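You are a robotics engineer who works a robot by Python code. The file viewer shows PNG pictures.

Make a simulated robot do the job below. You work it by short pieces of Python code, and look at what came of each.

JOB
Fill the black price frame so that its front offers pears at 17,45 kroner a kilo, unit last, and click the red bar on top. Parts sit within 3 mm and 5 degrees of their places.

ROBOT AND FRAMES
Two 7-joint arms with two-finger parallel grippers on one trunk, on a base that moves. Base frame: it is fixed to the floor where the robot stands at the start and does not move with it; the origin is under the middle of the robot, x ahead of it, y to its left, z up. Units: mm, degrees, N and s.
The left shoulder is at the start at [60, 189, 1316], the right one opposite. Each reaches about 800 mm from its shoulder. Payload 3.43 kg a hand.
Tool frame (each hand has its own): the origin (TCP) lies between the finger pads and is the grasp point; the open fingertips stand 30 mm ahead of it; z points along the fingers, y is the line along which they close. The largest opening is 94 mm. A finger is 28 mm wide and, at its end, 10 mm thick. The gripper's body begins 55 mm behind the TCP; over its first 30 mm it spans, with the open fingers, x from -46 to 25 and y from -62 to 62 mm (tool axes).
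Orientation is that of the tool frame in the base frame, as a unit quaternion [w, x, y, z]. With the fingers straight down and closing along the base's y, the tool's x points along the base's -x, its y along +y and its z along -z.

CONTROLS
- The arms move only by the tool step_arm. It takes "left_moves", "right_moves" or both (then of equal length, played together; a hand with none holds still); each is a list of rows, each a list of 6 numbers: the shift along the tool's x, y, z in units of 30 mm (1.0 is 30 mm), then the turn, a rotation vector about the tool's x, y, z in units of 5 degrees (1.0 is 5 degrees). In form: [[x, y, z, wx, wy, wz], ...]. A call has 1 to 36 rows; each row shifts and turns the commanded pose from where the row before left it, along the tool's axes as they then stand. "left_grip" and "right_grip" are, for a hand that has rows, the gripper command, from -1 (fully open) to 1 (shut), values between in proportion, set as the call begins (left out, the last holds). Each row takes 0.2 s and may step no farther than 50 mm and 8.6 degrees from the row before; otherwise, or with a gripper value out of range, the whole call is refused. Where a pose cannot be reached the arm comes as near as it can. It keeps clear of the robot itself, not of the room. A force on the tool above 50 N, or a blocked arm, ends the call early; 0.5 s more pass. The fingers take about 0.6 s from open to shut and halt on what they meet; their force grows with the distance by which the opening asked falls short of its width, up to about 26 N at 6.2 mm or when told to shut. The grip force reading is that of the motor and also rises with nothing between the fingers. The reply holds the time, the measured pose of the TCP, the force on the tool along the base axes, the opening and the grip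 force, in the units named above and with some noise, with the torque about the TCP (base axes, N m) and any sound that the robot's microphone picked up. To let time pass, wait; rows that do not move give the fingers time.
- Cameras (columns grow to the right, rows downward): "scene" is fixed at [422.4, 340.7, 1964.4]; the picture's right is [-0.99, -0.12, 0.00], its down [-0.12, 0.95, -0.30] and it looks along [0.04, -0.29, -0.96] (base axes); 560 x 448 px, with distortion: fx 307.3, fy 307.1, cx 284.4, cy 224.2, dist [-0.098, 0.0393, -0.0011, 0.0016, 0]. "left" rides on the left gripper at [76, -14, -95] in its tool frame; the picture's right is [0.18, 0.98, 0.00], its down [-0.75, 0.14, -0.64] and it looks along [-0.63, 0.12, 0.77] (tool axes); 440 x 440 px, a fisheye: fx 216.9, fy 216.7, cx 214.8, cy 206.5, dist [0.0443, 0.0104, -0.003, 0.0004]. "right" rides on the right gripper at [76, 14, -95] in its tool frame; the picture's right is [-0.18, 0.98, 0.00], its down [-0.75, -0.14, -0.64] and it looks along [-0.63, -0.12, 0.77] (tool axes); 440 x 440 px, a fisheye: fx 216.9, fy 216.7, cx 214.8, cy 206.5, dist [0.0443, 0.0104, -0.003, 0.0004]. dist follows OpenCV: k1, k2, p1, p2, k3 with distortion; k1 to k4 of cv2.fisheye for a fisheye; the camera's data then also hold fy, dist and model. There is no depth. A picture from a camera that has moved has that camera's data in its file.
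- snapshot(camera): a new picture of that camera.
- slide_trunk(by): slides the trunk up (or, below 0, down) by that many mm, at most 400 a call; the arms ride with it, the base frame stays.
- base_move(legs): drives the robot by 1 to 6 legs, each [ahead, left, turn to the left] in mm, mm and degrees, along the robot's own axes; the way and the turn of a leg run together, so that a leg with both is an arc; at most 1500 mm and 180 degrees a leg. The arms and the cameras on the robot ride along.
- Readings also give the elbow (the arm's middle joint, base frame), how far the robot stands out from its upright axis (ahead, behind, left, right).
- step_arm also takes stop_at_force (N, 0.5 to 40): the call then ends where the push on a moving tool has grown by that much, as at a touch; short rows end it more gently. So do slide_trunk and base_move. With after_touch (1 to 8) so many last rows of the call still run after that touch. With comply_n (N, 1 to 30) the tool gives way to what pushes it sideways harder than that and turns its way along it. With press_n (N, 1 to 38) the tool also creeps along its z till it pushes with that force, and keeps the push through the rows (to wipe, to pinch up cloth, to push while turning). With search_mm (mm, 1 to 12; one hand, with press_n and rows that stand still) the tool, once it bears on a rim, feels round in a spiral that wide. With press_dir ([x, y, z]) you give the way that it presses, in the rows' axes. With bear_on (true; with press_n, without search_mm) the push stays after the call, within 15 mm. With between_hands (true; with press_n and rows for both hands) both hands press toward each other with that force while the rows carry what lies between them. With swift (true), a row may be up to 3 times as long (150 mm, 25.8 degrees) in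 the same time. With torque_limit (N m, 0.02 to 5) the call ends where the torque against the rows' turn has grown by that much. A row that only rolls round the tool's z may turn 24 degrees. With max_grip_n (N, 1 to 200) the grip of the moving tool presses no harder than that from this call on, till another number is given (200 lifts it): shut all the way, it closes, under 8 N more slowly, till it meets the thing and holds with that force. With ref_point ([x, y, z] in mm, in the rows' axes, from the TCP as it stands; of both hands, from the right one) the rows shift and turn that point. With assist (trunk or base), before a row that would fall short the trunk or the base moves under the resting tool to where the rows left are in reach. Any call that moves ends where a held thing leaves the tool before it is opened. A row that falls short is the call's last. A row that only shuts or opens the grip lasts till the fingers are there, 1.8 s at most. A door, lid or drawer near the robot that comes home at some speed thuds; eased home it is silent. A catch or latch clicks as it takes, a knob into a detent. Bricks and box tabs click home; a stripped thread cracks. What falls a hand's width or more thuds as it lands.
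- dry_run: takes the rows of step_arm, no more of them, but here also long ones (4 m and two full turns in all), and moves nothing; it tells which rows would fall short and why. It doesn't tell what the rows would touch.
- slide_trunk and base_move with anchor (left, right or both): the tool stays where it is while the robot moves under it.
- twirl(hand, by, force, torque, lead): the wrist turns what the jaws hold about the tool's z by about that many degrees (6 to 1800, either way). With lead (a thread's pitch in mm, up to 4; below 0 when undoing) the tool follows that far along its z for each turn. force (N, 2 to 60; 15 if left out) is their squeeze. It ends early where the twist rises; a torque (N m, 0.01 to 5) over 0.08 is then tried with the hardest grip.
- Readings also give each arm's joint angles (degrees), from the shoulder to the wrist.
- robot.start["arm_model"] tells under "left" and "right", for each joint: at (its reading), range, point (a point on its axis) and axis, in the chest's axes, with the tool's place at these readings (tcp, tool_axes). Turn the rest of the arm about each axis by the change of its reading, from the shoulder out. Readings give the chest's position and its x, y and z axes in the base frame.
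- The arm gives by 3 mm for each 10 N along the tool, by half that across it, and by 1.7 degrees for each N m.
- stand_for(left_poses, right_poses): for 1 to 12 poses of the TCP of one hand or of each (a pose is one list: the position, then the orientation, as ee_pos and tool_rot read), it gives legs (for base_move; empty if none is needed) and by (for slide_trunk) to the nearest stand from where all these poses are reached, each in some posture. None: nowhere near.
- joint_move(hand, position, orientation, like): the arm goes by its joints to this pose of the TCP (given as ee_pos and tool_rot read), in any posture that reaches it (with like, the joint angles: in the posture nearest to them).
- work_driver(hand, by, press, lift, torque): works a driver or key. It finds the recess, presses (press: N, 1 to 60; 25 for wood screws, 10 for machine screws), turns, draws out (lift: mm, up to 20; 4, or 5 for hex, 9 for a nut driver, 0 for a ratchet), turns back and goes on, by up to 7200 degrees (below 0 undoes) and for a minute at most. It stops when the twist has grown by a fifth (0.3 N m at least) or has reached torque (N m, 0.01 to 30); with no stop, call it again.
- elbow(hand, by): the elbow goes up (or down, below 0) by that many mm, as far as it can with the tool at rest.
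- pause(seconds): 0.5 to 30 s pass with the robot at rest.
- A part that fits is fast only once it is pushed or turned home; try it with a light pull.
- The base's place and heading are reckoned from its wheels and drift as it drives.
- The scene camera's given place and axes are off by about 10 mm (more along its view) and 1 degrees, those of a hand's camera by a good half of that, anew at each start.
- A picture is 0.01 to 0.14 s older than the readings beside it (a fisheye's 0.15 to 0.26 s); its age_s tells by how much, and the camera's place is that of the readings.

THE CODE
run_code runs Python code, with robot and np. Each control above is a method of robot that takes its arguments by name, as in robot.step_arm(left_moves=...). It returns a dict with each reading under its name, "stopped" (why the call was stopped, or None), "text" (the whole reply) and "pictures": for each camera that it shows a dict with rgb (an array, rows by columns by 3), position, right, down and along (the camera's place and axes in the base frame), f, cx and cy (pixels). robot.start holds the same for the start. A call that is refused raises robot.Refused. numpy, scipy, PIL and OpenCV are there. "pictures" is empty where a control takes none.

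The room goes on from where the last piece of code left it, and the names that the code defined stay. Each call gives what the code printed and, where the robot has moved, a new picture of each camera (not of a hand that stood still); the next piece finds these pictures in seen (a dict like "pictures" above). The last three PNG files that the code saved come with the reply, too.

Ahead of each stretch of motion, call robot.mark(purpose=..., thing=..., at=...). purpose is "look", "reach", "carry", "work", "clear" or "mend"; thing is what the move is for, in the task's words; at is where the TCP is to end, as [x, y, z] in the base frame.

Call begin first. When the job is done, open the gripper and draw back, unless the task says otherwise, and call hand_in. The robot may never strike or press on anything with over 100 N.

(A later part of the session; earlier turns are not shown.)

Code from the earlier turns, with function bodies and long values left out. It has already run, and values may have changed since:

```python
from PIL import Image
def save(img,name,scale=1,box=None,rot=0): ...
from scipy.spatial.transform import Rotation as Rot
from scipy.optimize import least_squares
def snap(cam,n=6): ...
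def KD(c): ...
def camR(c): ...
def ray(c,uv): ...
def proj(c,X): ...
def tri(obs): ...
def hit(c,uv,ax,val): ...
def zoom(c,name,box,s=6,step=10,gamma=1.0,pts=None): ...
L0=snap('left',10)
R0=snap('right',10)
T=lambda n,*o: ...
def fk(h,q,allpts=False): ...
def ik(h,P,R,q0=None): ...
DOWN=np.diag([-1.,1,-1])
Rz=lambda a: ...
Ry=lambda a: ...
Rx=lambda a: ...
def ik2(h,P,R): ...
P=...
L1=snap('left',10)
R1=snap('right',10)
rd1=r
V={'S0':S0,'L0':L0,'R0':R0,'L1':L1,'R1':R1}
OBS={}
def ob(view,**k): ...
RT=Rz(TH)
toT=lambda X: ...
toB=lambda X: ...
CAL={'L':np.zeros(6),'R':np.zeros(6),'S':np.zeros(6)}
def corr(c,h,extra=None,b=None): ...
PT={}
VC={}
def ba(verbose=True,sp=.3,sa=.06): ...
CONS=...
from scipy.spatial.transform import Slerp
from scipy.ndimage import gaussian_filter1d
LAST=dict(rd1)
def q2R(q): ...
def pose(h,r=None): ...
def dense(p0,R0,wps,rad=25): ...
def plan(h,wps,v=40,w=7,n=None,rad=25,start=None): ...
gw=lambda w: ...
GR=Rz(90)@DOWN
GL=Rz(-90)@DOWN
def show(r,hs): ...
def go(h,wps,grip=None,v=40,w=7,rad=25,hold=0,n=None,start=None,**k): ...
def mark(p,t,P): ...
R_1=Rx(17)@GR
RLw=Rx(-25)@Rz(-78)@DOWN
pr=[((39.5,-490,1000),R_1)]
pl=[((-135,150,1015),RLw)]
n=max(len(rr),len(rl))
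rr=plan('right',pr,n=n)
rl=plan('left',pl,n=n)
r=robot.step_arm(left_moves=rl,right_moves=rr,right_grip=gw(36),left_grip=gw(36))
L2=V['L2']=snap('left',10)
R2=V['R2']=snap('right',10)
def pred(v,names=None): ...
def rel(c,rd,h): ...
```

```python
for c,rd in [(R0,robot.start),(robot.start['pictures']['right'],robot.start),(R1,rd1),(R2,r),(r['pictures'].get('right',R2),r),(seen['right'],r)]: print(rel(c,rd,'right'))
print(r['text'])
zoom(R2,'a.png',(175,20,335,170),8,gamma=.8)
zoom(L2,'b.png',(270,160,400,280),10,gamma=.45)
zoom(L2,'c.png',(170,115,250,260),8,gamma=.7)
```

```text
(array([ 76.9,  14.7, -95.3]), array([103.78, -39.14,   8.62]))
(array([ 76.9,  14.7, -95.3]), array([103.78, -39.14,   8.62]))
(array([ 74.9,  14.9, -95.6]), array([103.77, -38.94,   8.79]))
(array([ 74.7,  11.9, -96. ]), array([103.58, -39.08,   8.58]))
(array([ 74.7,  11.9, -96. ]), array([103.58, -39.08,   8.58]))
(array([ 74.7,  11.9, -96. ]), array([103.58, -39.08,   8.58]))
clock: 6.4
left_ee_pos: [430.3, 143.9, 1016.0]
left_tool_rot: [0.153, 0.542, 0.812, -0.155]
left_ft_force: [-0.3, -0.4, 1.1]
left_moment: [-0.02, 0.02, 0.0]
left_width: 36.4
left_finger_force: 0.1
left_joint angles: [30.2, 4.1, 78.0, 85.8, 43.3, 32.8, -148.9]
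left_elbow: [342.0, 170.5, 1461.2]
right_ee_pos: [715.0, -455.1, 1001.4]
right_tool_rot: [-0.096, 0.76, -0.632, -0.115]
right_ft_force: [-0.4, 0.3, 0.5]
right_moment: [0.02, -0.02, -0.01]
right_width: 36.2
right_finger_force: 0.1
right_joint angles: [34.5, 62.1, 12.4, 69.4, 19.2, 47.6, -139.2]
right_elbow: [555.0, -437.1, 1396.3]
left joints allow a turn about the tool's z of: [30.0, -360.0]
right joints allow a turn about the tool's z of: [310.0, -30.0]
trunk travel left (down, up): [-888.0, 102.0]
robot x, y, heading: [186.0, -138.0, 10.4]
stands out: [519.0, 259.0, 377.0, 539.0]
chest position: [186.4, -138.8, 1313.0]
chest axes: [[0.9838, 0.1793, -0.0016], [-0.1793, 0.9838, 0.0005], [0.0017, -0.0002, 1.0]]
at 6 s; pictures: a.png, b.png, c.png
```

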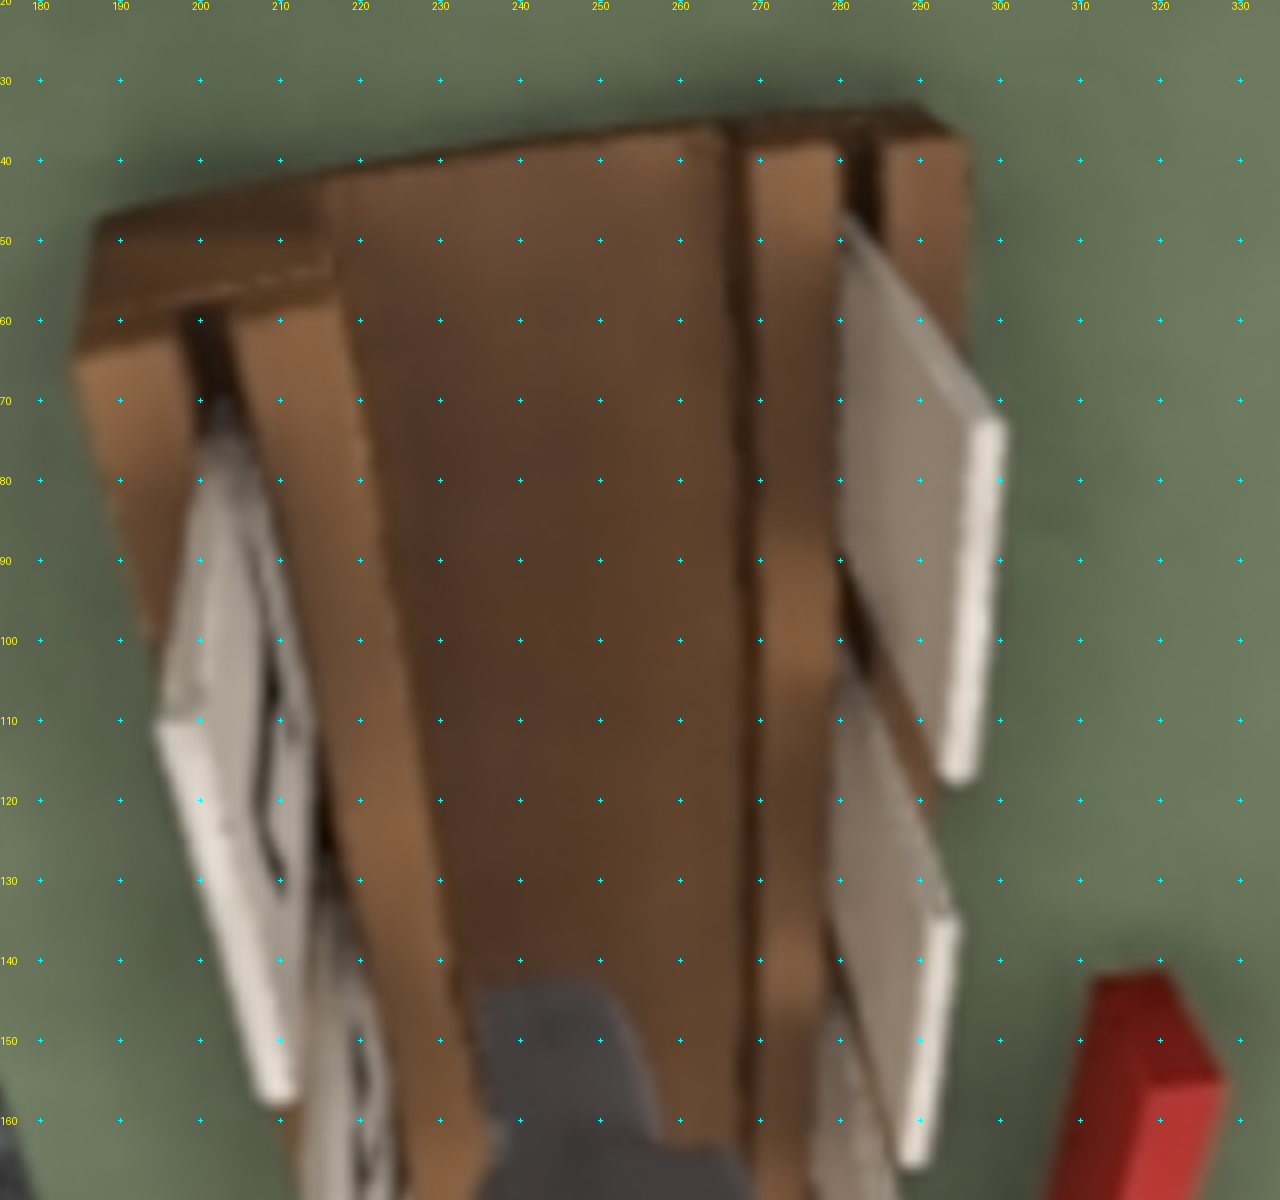

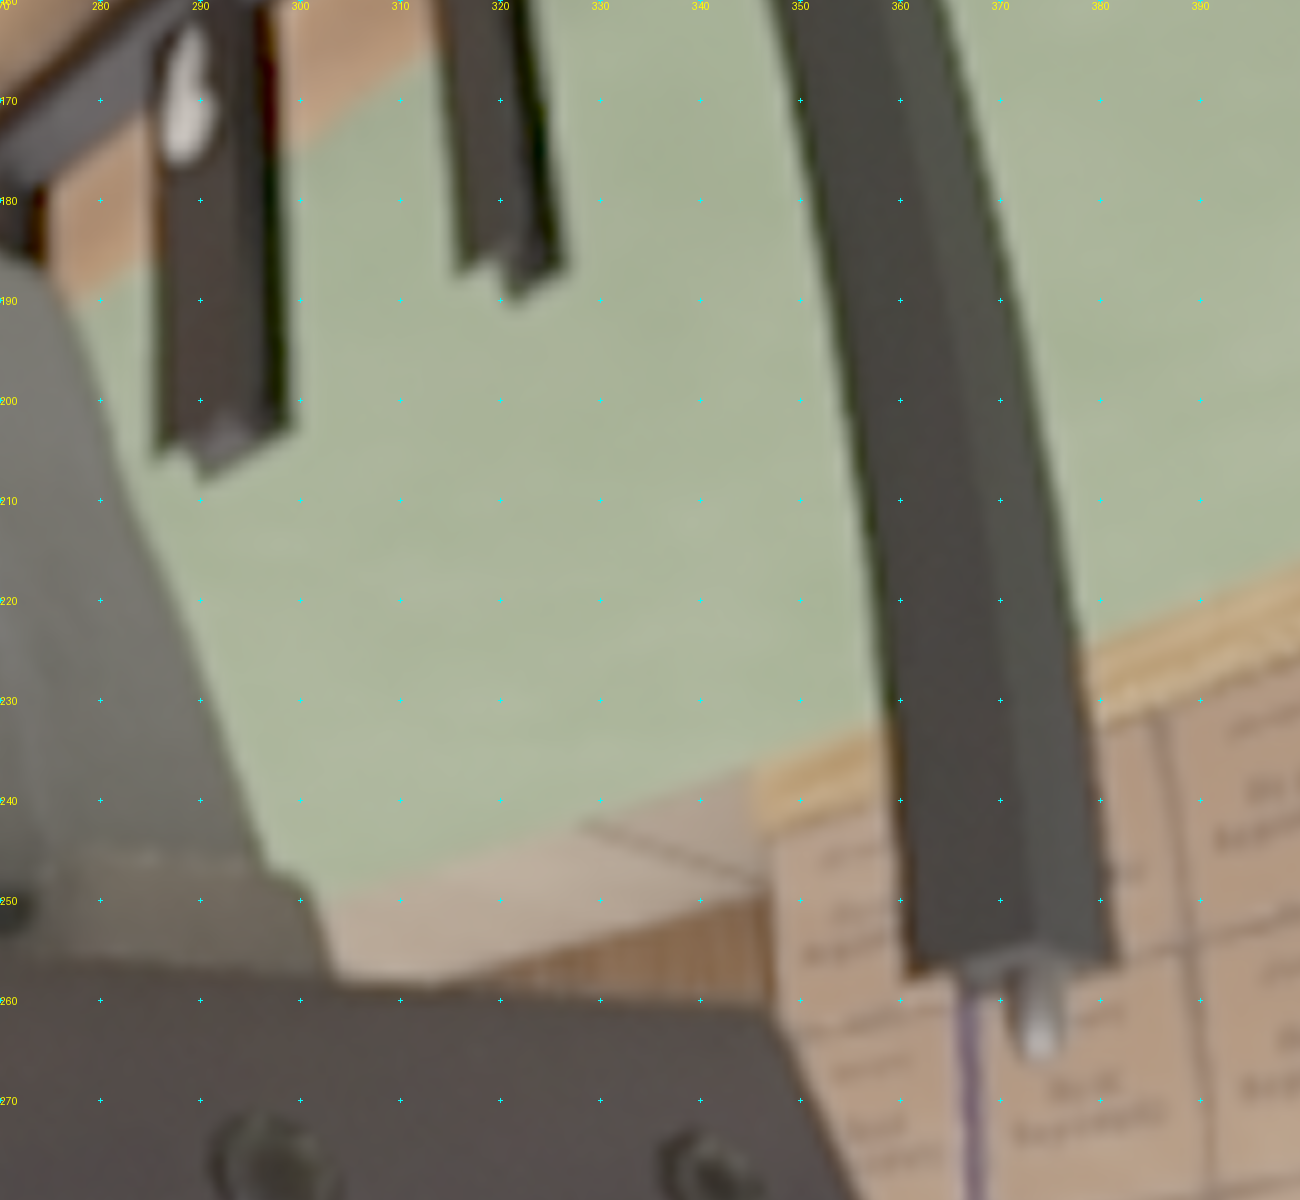

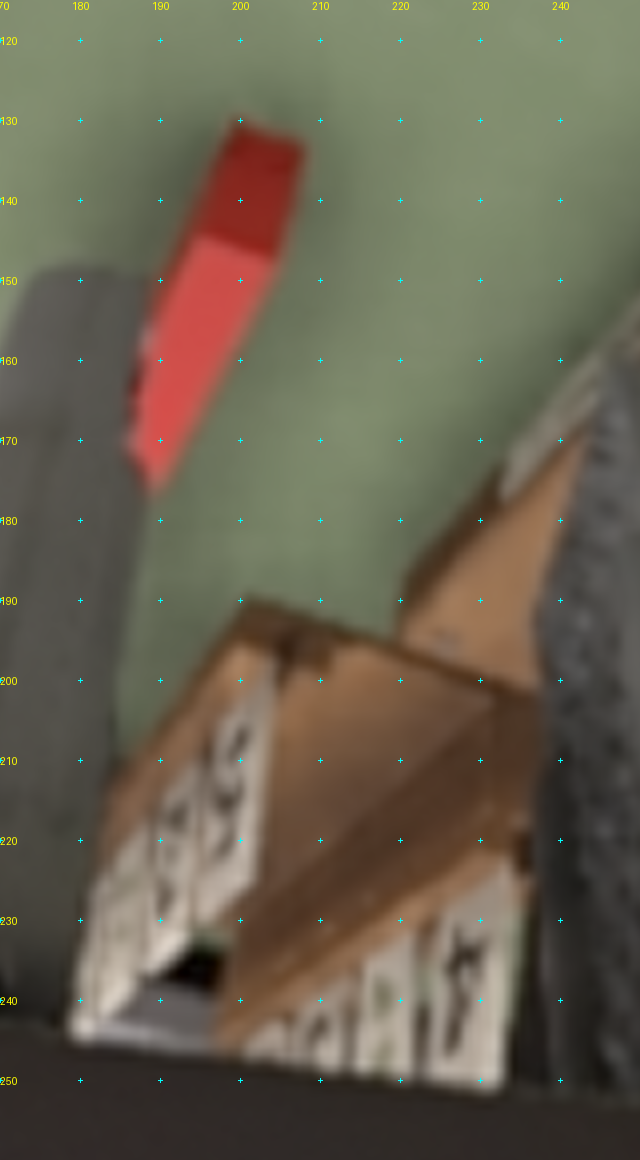

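```python
MNT={'left':[],'right':[]}
def addm(c,rd,h):
    R=q2R(rd[h+'_tool_rot']);MNT[h].append((R.T@(c['position']-np.array(rd[h+'_ee_pos'])),R.T@camR(c)))
for c,rd in [(R0,robot.start),(R1,rd1),(R2,r)]: addm(c,rd,'right')
for c,rd in [(L0,robot.start),(L1,rd1),(L2,r)]: addm(c,rd,'left')
MP={'left':np.array([76,-14,-95.]),'right':np.array([76,14,-95.])}
MR={h:Rot.from_matrix([m[1] for m in MNT[h]]).mean().as_matrix() for h in MNT}
print(MR['left'].T.round(4),MR['right'].T.round(4),[m[0].round(1) for m in MNT['left']])
def cpose(c,h):
    R=camR(c)@MR[h].T;return toT(c['position']-R@MP[h]),RT.T@R
def pose(h,r=None): return cpose(robot.snapshot(camera=h)['pictures'][h],h)
print(cpose(R1,'right')[0],pose('right')[0],cpose(L1,'left')[0],pose('left')[0])
ob('R2',t1R=(197.3,110.3),t1L=(210,157.7),t3R=(214.3,174.8),t3L=(222,203.4),tkR=(224.7,213),tkL=(229.4,230.6),t4R=(231.2,237.3),t7R=(298.7,72.3),t7L=(294.6,118),tsR=(293.1,134.6),tsL=(289.1,165.9),t2R=(287.8,177),t2L=(284.4,198.5),bFR=(328.3,154.7),bBR=(318.4,155.8),bbR=(320.8,141.2))
ob('L2',sFL=(333.9,86.3),sBL=(370.1,114.6),comma=(288.7,170.3),pinL=(373.7,263),apR=(360,46.3),bFL=(194.3,144),bBL=(204.7,147.4),bbL=(199.2,129.8),d1=(321.1,186.8),d2=(292.2,204.2),sFR=(225.7,195.3))
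ba(sp=.15,sa=.03)
```

```text
[[ 0.1841  0.9829 -0.0005]
 [-0.7531  0.1407 -0.6426]
 [-0.6316  0.1187  0.7662]] [[-0.1841  0.9829 -0.0013]
 [-0.7545 -0.1421 -0.6408]
 [-0.63   -0.117   0.7677]] [array([ 76.8, -14.6, -94.7]), array([ 74.9, -14.6, -95.3]), array([ 76.4, -15.5, -94.6])]
[-124.62804254 -366.91160894 1171.81193296] [  38.33946225 -488.95187055 1002.72523988] [ -74.76680069  -86.07068329 1171.51932203] [-135.94123623  150.83003452 1015.60348062]
cost 180.2 dof 175 base [ 6.36 -1.62 -0.12]
L [ 0.19 -1.96  1.19 -0.27  0.36 -0.12] [0.8  1.67 1.65 0.1  0.11 0.08]
R [ 3.61 -2.83 11.44 -0.17  0.28  0.25] [0.94 1.44 1.78 0.12 0.14 0.09]
S [-3.02 -3.79  3.79  0.61  0.24  0.63] [5.03 4.28 4.58 0.21 0.25 0.18]
S0 rms 0.14 [ 0. -0. -0. -0. -0. -0.] []
L0 rms 0.3 [ 0.05 -0.07  0.03  0.01 -0.01 -0.02] [('pinL', [0.2, 1.4])]
R0 rms 0.4 [-0.04  0.07  0.02  0.02  0.01  0.03] [('bFL', [0.3, -1.1]), ('pinL', [1.3, 1.4])]
L1 rms 0.18 [-0.04  0.06  0.17 -0.   -0.01  0.01] []
R1 rms 0.18 [ 0.03 -0.05  0.05 -0.01 -0.01 -0.02] []
L2 rms 0.36 [ 0.01 -0.06 -0.19  0.01  0.01  0.01] [('pinL', [-0.5, -1.5])]
R2 rms 0.14 [-0.01  0.06 -0.07  0.   -0.   -0.01] []
apL [-76.3 517.6 902.1] [1.5 2.  1.8]
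apR [-75.4 239.2 902.1] [0.9 1.  1.8]
bBL [-118.9  -19.5  829. ] [0.6 0.7 1.8]
bBR [-117.9 -329.   830.2] [0.6 0.6 1.7]
bFL [-137.1  -19.5  829.3] [0.6 0.7 1.7]
bFR [-136.7 -327.6  829.2] [0.6 0.6 1.7]
bbL [-136.3  -19.5  795.4] [0.6 0.7 1.8]
bbR [-135.7 -327.6  795.8] [0.7 0.6 1.7]
comma [ 10.2  33.9 854.7] [0.7 0.6 1.8]
d1 [ 16.1  92.9 913.5] [0.8 0.8 1.8]
d2 [ 16.3  33.4 913.4] [0.6 0.6 1.8]
d3 [ 16.5 -26.6 912.3] [0.8 0.7 2. ]
d4 [ 16.7 -80.1 911.6] [0.8 0.6 1.9]
peL [ 14.3 516.3 955.9] [1.4 2.1 2. ]
peR [ 14.4 237.6 955.8] [1.  1.3 2. ]
pinL [  16.1  152.3 1020.6] [0.8 0.9 2. ]
pinR [  15.1 -140.7 1020.3] [0.8 0.5 2. ]
plL [ 104.4  516.1 1007.4] [1.5 2.2 2.3]
plR [ 103.2  237.1 1006.6] [1.1 1.5 2.1]
sBL [ 52.6 173.1 821.3] [0.9 0.9 1.7]
sFL [-19.4 173.1 821.3] [0.8 0.9 1.7]
sFR [ -20.2 -159.1  821.3] [0.6 0.5 1.7]
t1L [  41.  -446.7  922.6] [0.7 0.7 1.8]
t1R [  40.8 -496.9  922.6] [0.7 0.8 1.8]
t2L [ -48.7 -298.9  882.2] [0.5 0.4 1.8]
t2R [ -49.1 -350.4  881.6] [0.6 0.5 1.7]
t3L [  40.9 -372.8  923.4] [0.6 0.6 1.8]
t3R [  40.9 -424.   923.2] [0.7 0.7 1.8]
t4R [  40.7 -276.8  923.8] [0.6 0.5 1.8]
t5L [ -47.6 -226.1  881.4] [0.6 0.5 1.7]
t5R [ -47.9 -276.9  880.5] [0.8 0.5 1.9]
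t7L [ -48.6 -446.3  881.6] [0.7 0.6 1.7]
t7R [ -49.3 -496.9  881.4] [0.7 0.7 1.7]
tkL [  40.9 -299.8  923.5] [0.6 0.5 1.8]
tkR [  41.  -350.6  923.4] [0.6 0.6 1.8]
tsL [ -48.7 -372.5  881.9] [0.6 0.5 1.7]
tsR [ -49.1 -423.9  881.3] [0.6 0.6 1.7]
at 6 s; pictures: none, as the robot has not moved
```

```python
def patches(items,name,hw=12,s=12,gamma=.6,cols=4):
    ims=[]
    for c,uv in items:
        x,y=int(round(uv[0])),int(round(uv[1]));zoom(c,'/tmp/_p.bmp',(x-hw,y-hw,x+hw,y+hw),s,step=5,gamma=gamma,pts=[uv]);ims.append(Image.open('/tmp/_p.bmp').copy())
    W=ims[0].width;o=Image.new('RGB',(cols*(W+4),-(-len(ims)//cols)*(W+4)))
    for i,im in enumerate(ims): o.paste(im,((i%cols)*(W+4),(i//cols)*(W+4)))
    o.save(name)
SL=[(93,254),(153,264),(298,279),(341,279)];SR=[(65,280),(109,280),(270,267),(340,256)]
patches([(L0,u) for u in SL]+[(R0,u) for u in SR],'a.png',gamma=.4)
FL=[(L0,(144.8,143.7)),(L2,(189,149)),(L2,(246,159.5)),(L0,(285.5,168))];FR=[(R1,(134,165)),(R2,(175,155)),(R2,(234,143)),(R1,(281,137.5))]
patches(FL+FR,'b.png')
```

```text
at 6 s; pictures: a.png, b.png
```

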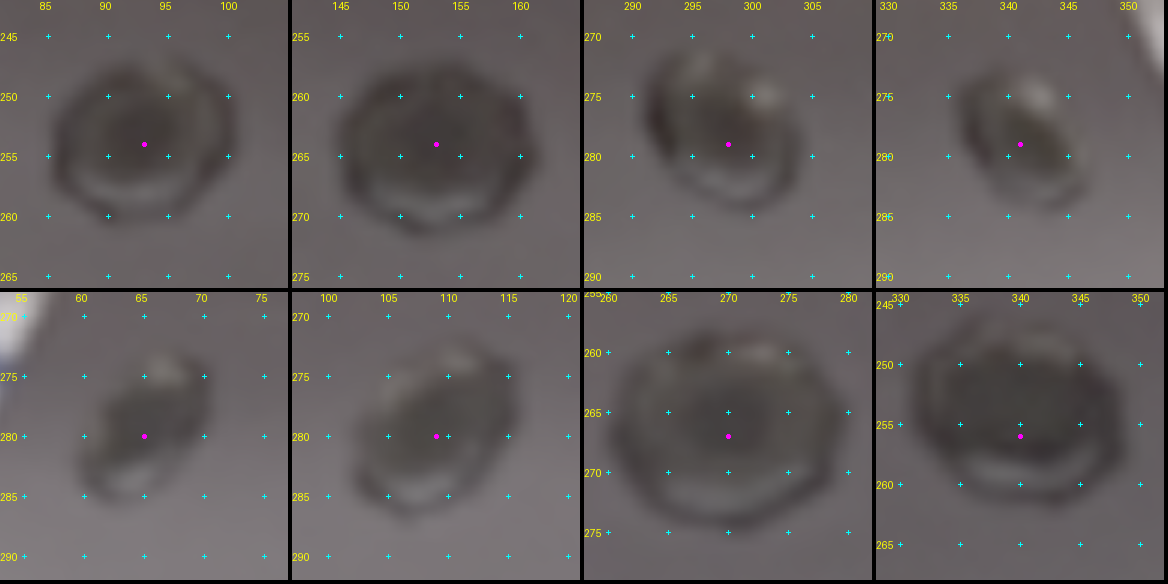

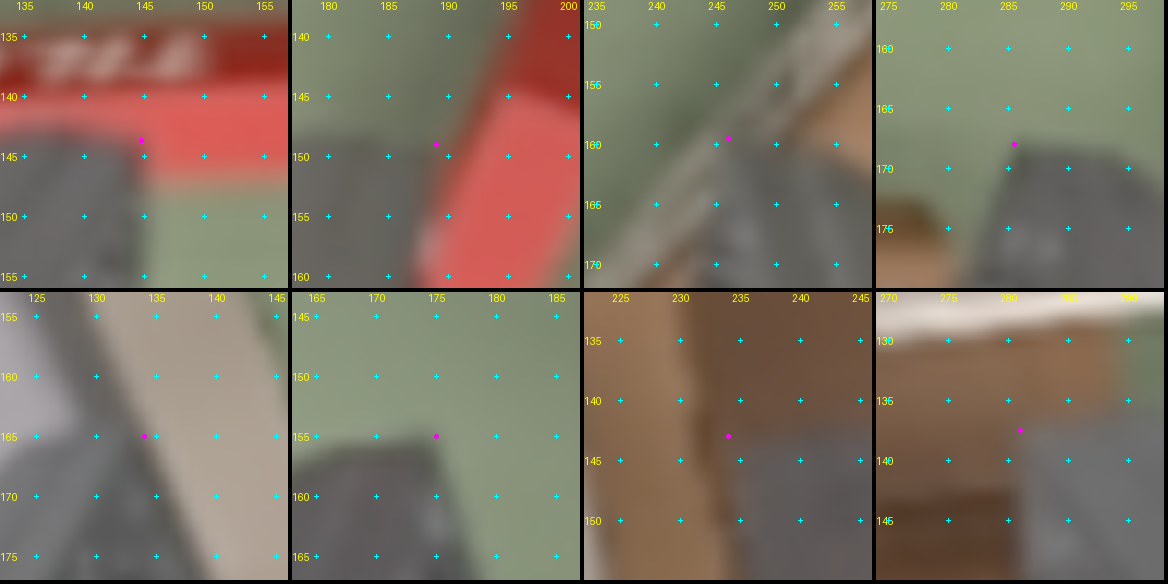

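```python
GS={'L':np.array([(93,253.7),(153,264.2),(297.7,277.9),(341.4,278.5)]),'R':np.array([(65.2,279.4),(109,279.5),(270,266.4),(339.9,254.1)])}
GF={'L':np.array([(145.2,143.7),(189.3,149),(246,159.5),(285.5,168)]),'R':np.array([(133.5,165),(175,155),(234,143),(281,137.5)])}
GFy={'L':np.array([-47,-18.15,18.15,47]),'R':np.array([-47,-18.1,18.1,47])}
def toolcam(k):
    h={'L':'left','R':'right'}[k];q={a:b for a,b in L0.items() if a not in('rgb','flt')};q['position']=MP[h];q['right'],q['down'],q['along']=MR[h].T;return q
TC={k:toolcam(k) for k in 'LR'}
GP=np.array([25,40,22,-50,-50,9,30,0.])
def gres(H,g):
    r=[]
    for k in 'LR':
        c=corr(TC[k],H[k])
        r.append((proj(c,[[g[0],-g[1],g[3]],[g[0],-g[2],g[4]],[g[0],g[2],g[4]],[g[0],g[1],g[3]]])-GS[k]).ravel()/.7)
        r.append((proj(c,[[g[5],y+np.sign(y)*g[7],g[6]] for y in GFy[k]])-GF[k]).ravel()/.5)
    return np.r_[np.concatenate(r),(g[6]-30)/1,g[7]/.5]
def ba(verbose=True,sp=.15,sa=.03):
    global GP
    names=sorted({n for v,n in OBS if sum(1 for vv,nn in OBS if nn==n)>1});vs=[v for v in V if any(vv==v and n in names for vv,n in OBS)]
    X0=np.array([PT[n] if n in PT else tri([(V[v],OBS[v,n]) for v in vs if (v,n) in OBS])[0] for n in names])
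    idx={v:[i for i,n in enumerate(names) if (v,n) in OBS] for v in vs};uv={v:np.array([OBS[v,names[i]] for i in idx[v]]) for v in vs}
    nv=len(vs)
    def un(x): return {'L':x[:6],'R':x[6:12],'S':x[12:18]},x[18:21],x[21:21+6*nv].reshape(nv,6),x[21+6*nv:-8].reshape(-1,3)
    def cams(x):
        H,b,E,X=un(x);return {v:corr(V[v],H[v[0]],E[j],b if v in('L0','R0') else None) for j,v in enumerate(vs)}
    def f(x):
        H,b,E,X=un(x);cs=cams(x)
        r=[((proj(cs[v],X[idx[v]])-uv[v])/0.3).ravel() for v in vs]
        r=[np.sign(a)*np.sqrt(8*(np.sqrt(1+a*a/4)-1)) for a in r]
        D={n:X[i] for i,n in enumerate(names)}
        r+=[gres(H,x[-8:]),H['L']/[5,5,8,.6,.6,.6],H['R']/[5,5,8,.6,.6,.6],H['S']/[10,10,15,1,1,1],b/[5,5,.5],(E/([sp]*3+[sa]*3)).ravel()]+[np.atleast_1d(c(D)) for c in CONS]
        return np.concatenate(r)
    s=least_squares(f,np.r_[CAL['L'],CAL['R'],CAL['S'],np.zeros(3+6*nv),X0.ravel(),GP],method='lm')
    H,b,E,X=un(s.x);GP=s.x[-8:];CAL.update(H);VC.update(cams(s.x));sd=np.sqrt(np.diag(np.linalg.inv(s.jac.T@s.jac)));sH,sb,sE,sX=un(sd)
    for i,n in enumerate(names): PT[n]=X[i]
    print('cost',round(2*s.cost,1),'dof',len(s.fun)-len(s.x),'base',b.round(2),'G',GP.round(1),'gres',(gres(H,GP)**2).sum().round(1))
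    for k in H: print(k,H[k].round(2),sH[k].round(2))
    for v in vs:
        e=proj(VC[v],X[idx[v]])-uv[v]
        print(v,'rms',np.sqrt((e**2).mean()).round(2),E[vs.index(v)].round(2),[(names[i],ee.round(1).tolist()) for i,ee in zip(idx[v],e) if np.abs(ee).max()>.8])
    if verbose:
        for i,n in enumerate(names):
            if verbose is True or any(n.startswith(a) for a in verbose): print(n,toT(X[i]).round(1),sX[i].round(1))
del OBS['L0','pinL'],OBS['R0','pinL']
ba(['t1','t7','t4','t5','tk','d','pin','s','b','pe'])
```

```text
cost 205.8 dof 197 base [ 5.65 -1.32 -0.08] G [ 25.5  39.9  21.9 -62.4 -62.4  15.8  30.5   0.6] gres 29.8
L [-0.28 -0.51 -1.98 -0.37  0.32 -0.22] [0.21 0.9  0.93 0.08 0.05 0.06]
R [3.8  1.77 6.37 0.   0.05 0.05] [0.25 0.92 0.91 0.08 0.06 0.06]
S [-5.97 -2.76 -3.85  0.7   0.4   0.5 ] [4.97 3.96 3.18 0.19 0.25 0.15]
S0 rms 0.14 [ 0. -0.  0. -0.  0. -0.] []
L0 rms 0.23 [-0.03 -0.07  0.05 -0.01  0.01 -0.02] []
R0 rms 0.27 [ 0.03  0.07 -0.03  0.01 -0.    0.02] [('bFL', [0.3, -1.0])]
L1 rms 0.32 [-0.08  0.13  0.34  0.   -0.01  0.02] [('pinL', [0.2, 1.3])]
R1 rms 0.22 [ 0.1   0.08 -0.03  0.01 -0.03 -0.01] []
L2 rms 0.19 [ 0.06 -0.11 -0.06 -0.01 -0.01  0.01] []
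R2 rms 0.19 [-0.09 -0.1  -0.26 -0.04 -0.01  0.01] []
bBL [-119.5  -19.6  831.3] [0.5 0.6 1.1]
bBR [-117.8 -330.4  833.4] [0.5 0.5 1.1]
bFL [-137.7  -19.4  832.2] [0.5 0.6 1. ]
bFR [-136.7 -329.1  832.1] [0.5 0.5 1. ]
bbL [-136.9  -19.6  797.7] [0.5 0.7 1.2]
bbR [-135.7 -329.1  798.6] [0.6 0.5 1.1]
d1 [ 16.2  93.7 915.8] [0.6 0.6 1. ]
d2 [ 16.4  33.8 915.8] [0.5 0.5 1. ]
d3 [ 16.3 -26.9 915.7] [0.7 0.7 1.4]
d4 [ 16.5 -80.5 915.2] [0.7 0.6 1.3]
peL [ 14.2 519.1 957.3] [0.9 1.7 1.2]
peR [ 14.8 239.  957.2] [0.8 1.1 1.2]
pinL [  17.2  153.4 1024.3] [0.7 0.7 1. ]
pinR [  14.4 -141.2 1025.1] [0.7 0.4 1.2]
sBL [ 53.  174.  822.9] [0.7 0.7 0.9]
sFL [-19.5 174.  822.9] [0.5 0.6 0.9]
sFR [ -19.9 -160.   823. ] [0.5 0.5 0.9]
t1L [  41.6 -447.9  927. ] [0.3 0.5 1. ]
t1R [  41.4 -498.4  926.9] [0.3 0.6 1.1]
t4R [  41.2 -277.5  927.9] [0.4 0.5 1.1]
t5L [ -47.8 -226.8  885.4] [0.5 0.4 1.1]
t5R [ -47.8 -277.8  884.1] [0.6 0.4 1.4]
t7L [ -48.5 -448.   885.7] [0.4 0.5 1. ]
t7R [ -49.2 -498.8  885.4] [0.4 0.5 1. ]
tkL [  41.4 -300.6  927.7] [0.4 0.5 1.1]
tkR [  41.5 -351.5  927.7] [0.4 0.5 1. ]
at 6 s; pictures: none, as the robot has not moved
```

```python
def tp(k,X): return proj(corr(TC[k],CAL[k]),X)[0]
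patches([(R2,tp('R',(-14,-18.5,30.5))),(R1,tp('R',(-14,-47.5,30.5))),(L2,tp('L',(-14,18.5,30.5))),(L1,tp('L',(-14,47.5,30.5))),(R2,tp('R',(14,-18.5,30.5))),(R1,tp('R',(14,-47.5,30.5))),(L2,tp('L',(14,18.5,30.5))),(L1,tp('L',(14,47.5,30.5)))],'a.png')
def cc(v): return VC.get(v) or corr(V[v],CAL[v[0]])
def hitT(v,uv,ax,val):
    c=cc(v);d=ray(c,uv)@RT;p=toT(c['position']);return (p+d*(val-p[ax])/d[ax]).round(1)
print('groove back row',[hitT('R2',uv,2,862) for uv in [(184,64.5),(197.3,62),(203.6,60.5),(217,58),(214,120),(217,120)]])
print('groove front row',[hitT('R2',uv,2,820) for uv in [(268.7,38.5),(279.8,38),(285.3,37.7),(296,37.3)]])
print([hitT('R1',uv,0,41.3) for uv in [(229,168.3),(263,162.8)]],[hitT('R1',uv,0,-48.5) for uv in [(186,128.5),(256,116.5)]])
```

```text
groove back row [array([  51.1, -513. ,  862. ]), array([  38.6, -512.6,  862. ]), array([  32.6, -512.8,  862. ]), array([  20.1, -512.8,  862. ]), array([  35.4, -443. ,  862. ]), array([  32.1, -442.3,  862. ])]
groove front row [array([ -38.8, -513.3,  820. ]), array([ -51.2, -513. ,  820. ]), array([ -57.4, -512.9,  820. ]), array([ -69.7, -512.8,  820. ])]
[array([  41.3, -362.2,  851.7]), array([  41.3, -287.1,  850.1])] [array([ -48.5, -441.1,  799.9]), array([ -48.5, -285.9,  800.8])]
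at 6 s; pictures: a.png
```

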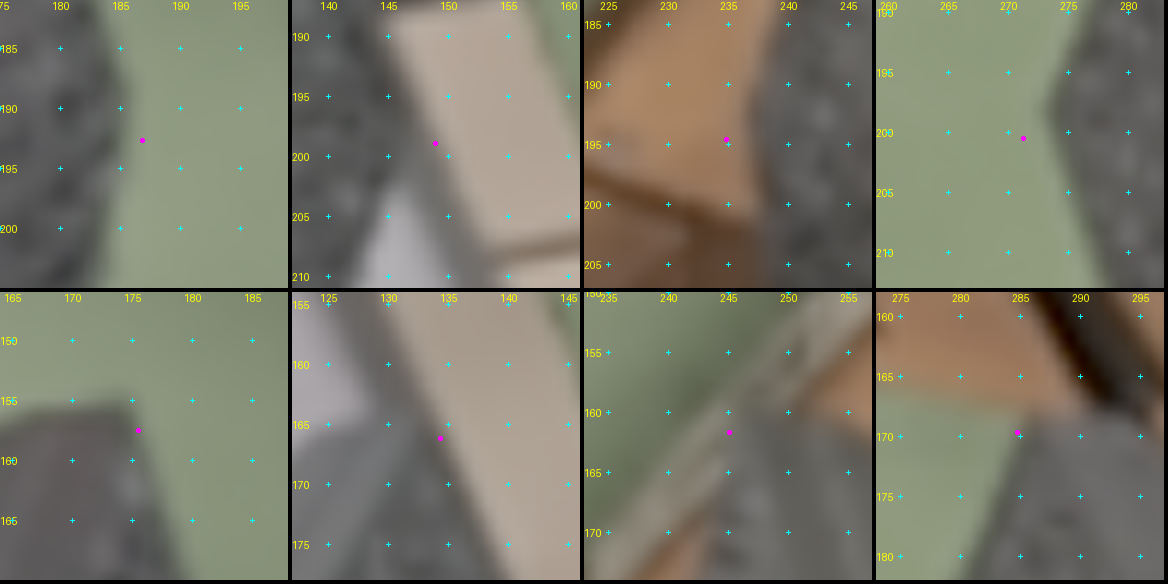

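```python
def show(r,hs):
    LAST.update({k:v for k,v in r.items() if k!='pictures'})
    print('t',r.get('clock'),'stopped',r['stopped'],[l for l in r['text'].split('\n') if not l.startswith(('clock','left_','right_','trunk','robot x','stands','chest','left joints allow','right joints allow'))])
    for h in hs:
        c=robot.snapshot(camera=h)['pictures'][h];addm(c,r,h)
        p,R=cpose(c,h);print(' ',h,'T',p.round(1),'rpy',Rot.from_matrix(R@(GR if h=='right' else GL).T).as_euler('xyz',degrees=True).round(2),'F',(np.array(r[h+'_ft_force'])@RT).round(1),'M',(np.array(r[h+'_moment'])@RT).round(2),'w',r[h+'_width'],'g',r[h+'_finger_force'],'q',r[h+'_joint angles'])
R_1=Rx(22)@GR
mark('reach','tile 1',(36.3,-479.8,937))
r=go('right',[((36.3,-479.8,937),R_1)],v=25)
R3=V['R3']=snap('right',8)
pp=pred('R3',['t1R','t1L','t3R','t7R','t7L','tsR','tsL','bFR','bBR']);print(pp)
zoom(R3,'a.png',(150,70,370,260),6,gamma=.8,pts=pp.values())
```

```text
t 7.9 stopped None []
  right T [  34.8 -479.1  936.2] rpy [21.88 -0.08 -0.18] F [ 0.4 -0.2  0. ] M [0.03 0.   0.01] w 36.2 g 0.0 q [35.4, 73.9, 12.2, 60.5, 23.7, 48.9, -143.5]
{'t1R': array([185.7, 167. ]), 't1L': array([206.4, 212.3]), 't3R': array([212.7, 225.8]), 't7R': array([330.6,  95.5]), 't7L': array([315.8, 149.5]), 'tsR': array([311. , 166.3]), 'tsL': array([301.2, 196.3]), 'bFR': array([343.2, 171.6]), 'bBR': array([332.2, 173.2])}
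at 8 s; pictures: scene, right, a.png
```

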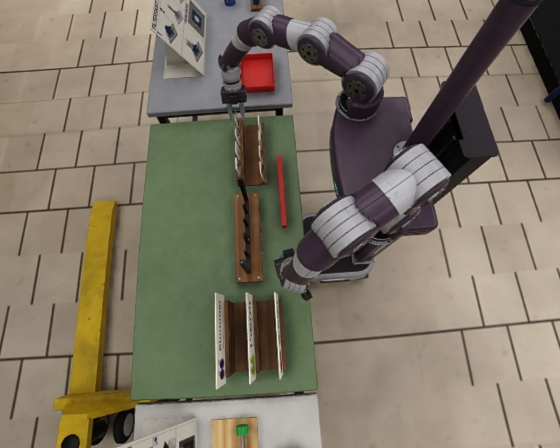

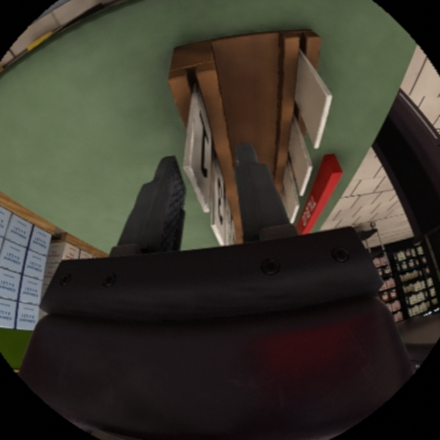

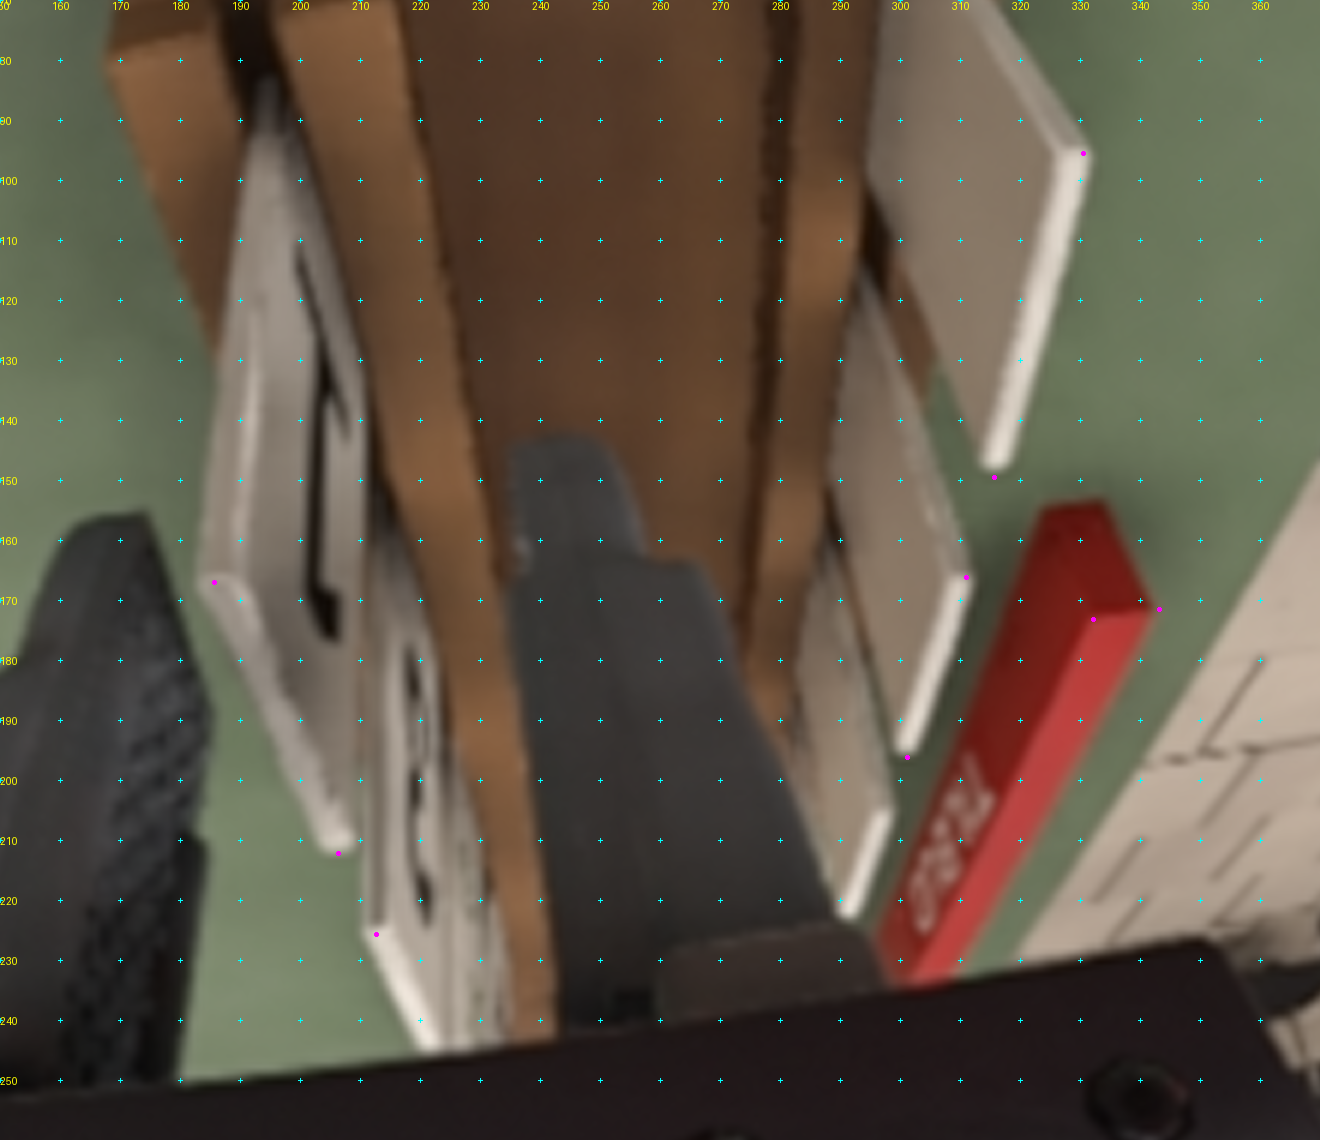

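```python
ob('R3',t1R=(186.3,166.2),t1L=(206.2,211.6),t3R=(212.7,224.6),t7R=(329.1,94.8),t7L=(315.7,148.2),tsR=(310.1,165.2),tsL=(300.7,195.4),t2R=(297.2,204.8),t2L=(291,222.8),bFR=(342.5,171),bBR=(331.5,172),bbR=(333.8,153))
ob('R3',gA=(167.2,80.3),gB=(186.2,75.7));ob('R2',gA=(184,64.5),gB=(197.3,62))
GF2={'L':[((237,192),18.15),((273.2,198),47)],'R':[((185.6,189),-18.1)]}
_g=gres
def gres(H,g):
    return np.concatenate([_g(H,g)]+[(proj(corr(TC[k],H[k]),[-g[5],y+np.sign(y)*g[7],g[6]])[0]-uv)/[.8,1.5] for k in 'LR' for uv,y in GF2[k]])
ba(['t1','t7','t4','t5','tk','d','pin','s','g'])
```

```text
cost 249.2 dof 229 base [ 5.71 -1.39 -0.06] G [ 23.6  40.3  22.1 -63.9 -63.9  13.9  30.2   1. ] gres 35.4
L [-0.71  1.82 -2.46 -0.23  0.34 -0.15] [0.17 0.66 0.87 0.07 0.04 0.05]
R [4.27 4.17 5.91 0.18 0.02 0.08] [0.2  0.67 0.86 0.06 0.05 0.05]
S [-6.98 -5.71 -5.18  0.58  0.43  0.54] [4.95 3.88 3.09 0.19 0.25 0.15]
S0 rms 0.14 [ 0. -0.  0. -0.  0. -0.] []
L0 rms 0.23 [-0.03 -0.07  0.08 -0.01 -0.   -0.02] []
R0 rms 0.28 [ 0.03  0.06 -0.01  0.01 -0.01  0.02] [('bFL', [0.2, -1.1])]
L1 rms 0.29 [-0.12  0.14  0.27  0.01  0.    0.02] [('pinL', [0.2, 1.3])]
R1 rms 0.23 [ 0.06  0.08 -0.08  0.01 -0.01 -0.01] []
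L2 rms 0.21 [ 0.09 -0.1  -0.07 -0.01 -0.01  0.01] []
R2 rms 0.29 [-0.06 -0.07 -0.44 -0.06 -0.03  0.  ] []
R3 rms 0.17 [ 0.04 -0.05  0.24  0.03  0.03  0.01] []
d1 [ 16.5  93.3 917.6] [0.6 0.5 0.8]
d2 [ 16.7  33.4 917.5] [0.5 0.5 0.8]
d3 [ 16.7 -27.  917.2] [0.7 0.7 1.3]
d4 [ 16.9 -80.5 916.7] [0.7 0.5 1.2]
gA [  50.3 -513.5  866.5] [0.4 1.1 2.3]
gB [  38.1 -512.5  864.6] [0.3 1.1 2.5]
pinL [  17.7  152.7 1026.3] [0.6 0.6 0.9]
pinR [  15.1 -141.3 1026.5] [0.6 0.4 1.1]
sBL [ 53.5 173.8 824.6] [0.7 0.6 0.8]
sFL [-19.1 173.8 824.6] [0.5 0.6 0.8]
sFR [ -19.8 -159.8  824.7] [0.5 0.5 0.8]
t1L [  41.6 -447.4  928.6] [0.2 0.5 0.8]
t1R [  41.1 -497.7  928.7] [0.2 0.5 0.8]
t4R [  41.3 -277.4  929.2] [0.4 0.5 0.9]
t5L [ -47.6 -226.7  886.9] [0.5 0.4 0.9]
t5R [ -47.6 -277.7  885.6] [0.6 0.4 1.3]
t7L [ -48.7 -447.6  887. ] [0.3 0.4 0.8]
t7R [ -49.1 -498.2  886.8] [0.3 0.5 0.8]
tkL [  41.5 -300.5  929.1] [0.4 0.5 0.9]
tkR [  41.6 -351.3  929.2] [0.4 0.5 0.9]
at 8 s; pictures: none, as the robot has not moved
```

```python
r=robot.step_arm(right_moves=[[0]*6],right_grip=1);show(r,['right'])
R4=V['R4']=snap('right',8)
zoom(R4,'a.png',(150,50,280,250),6,gamma=.8)
```

```text
t 8.7 stopped None []
  right T [  35.6 -479.8  936.5] rpy [21.85 -0.04 -0.09] F [-0.3 -0.8 -0.6] M [-0.04 -0.01  0.02] w 6.6 g 25.8 q [35.3, 73.9, 12.2, 60.5, 23.6, 49.0, -143.4]
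at 9 s; pictures: scene, right, a.png
```

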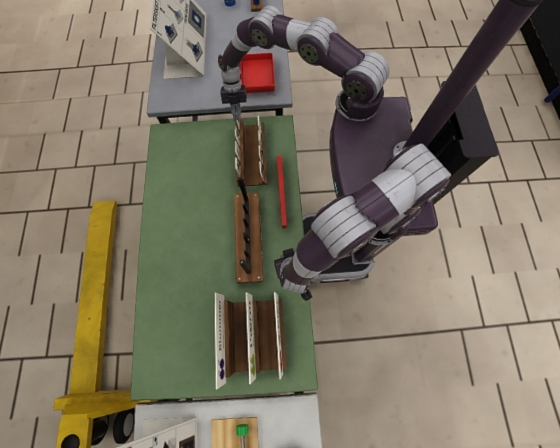

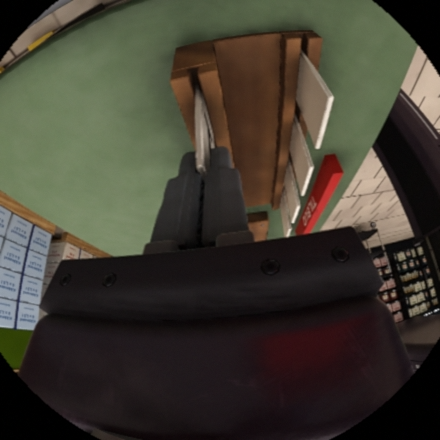

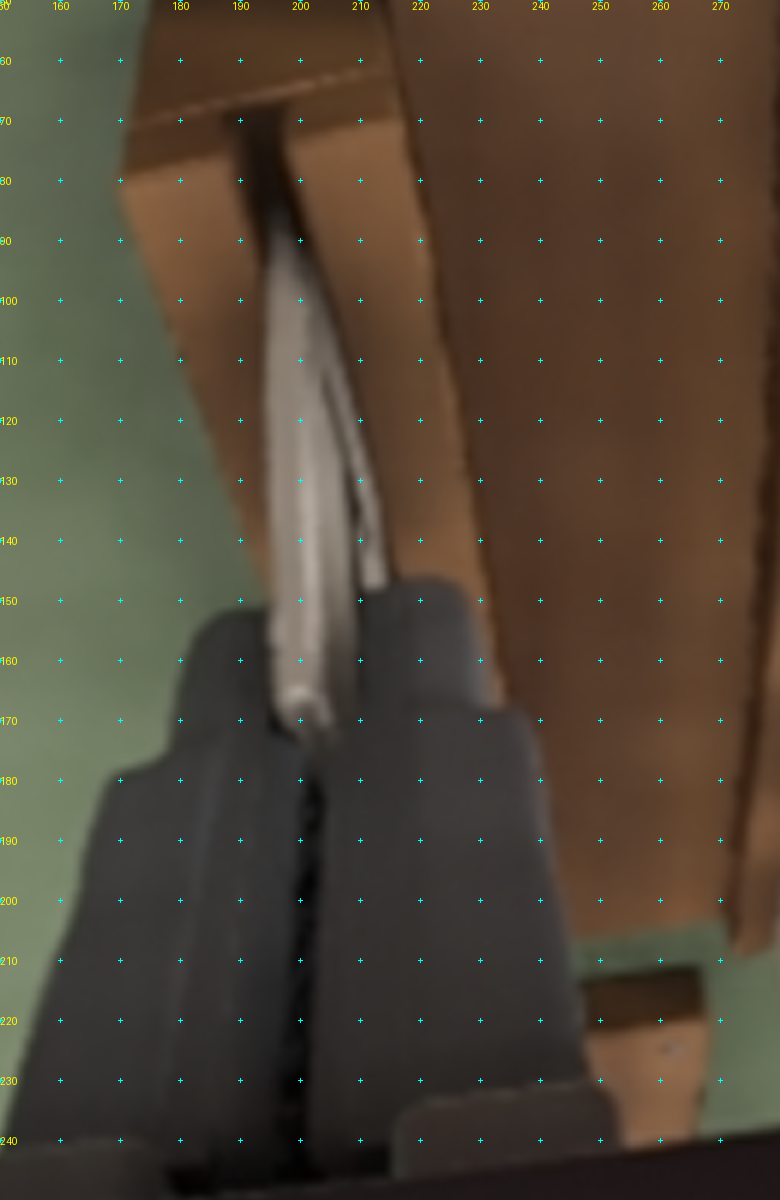

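```python
wp=[((35.6,-479.8,985),R_1),((56,-465,1035),R_1),((64,-300,1040),R_1),((62,-70,1040),R_1),((16.7,50,1030),R_1),((16.7,101,1018),R_1)]
rows=plan('right',wp);d=robot.dry_run(right_moves=rows);print(len(rows),d['text'])
if 'every row' in d['text']:
    mark('carry','tile 1',(16.7,113,925))
    r=go('right',wp)
    R5=V['R5']=snap('right',10);L5=V['L5']=snap('left',10)
    zoom(R5,'a.png',(150,50,270,190),9,gamma=.5)
    zoom(L5,'b.png',(270,130,400,280),8,gamma=.6)
```

```text
19 every row is in reach
t 13.6 stopped None []
  right T [  18.2  100.1 1017.1] rpy [21.88  0.05 -0.22] F [ 0.8  0.4 -0.4] M [0.01 0.01 0.02] w 6.5 g 25.9 q [-37.6, 58.6, 14.8, 71.3, 40.0, 27.2, -87.1]
at 14 s; pictures: scene, right, a.png, b.png
```

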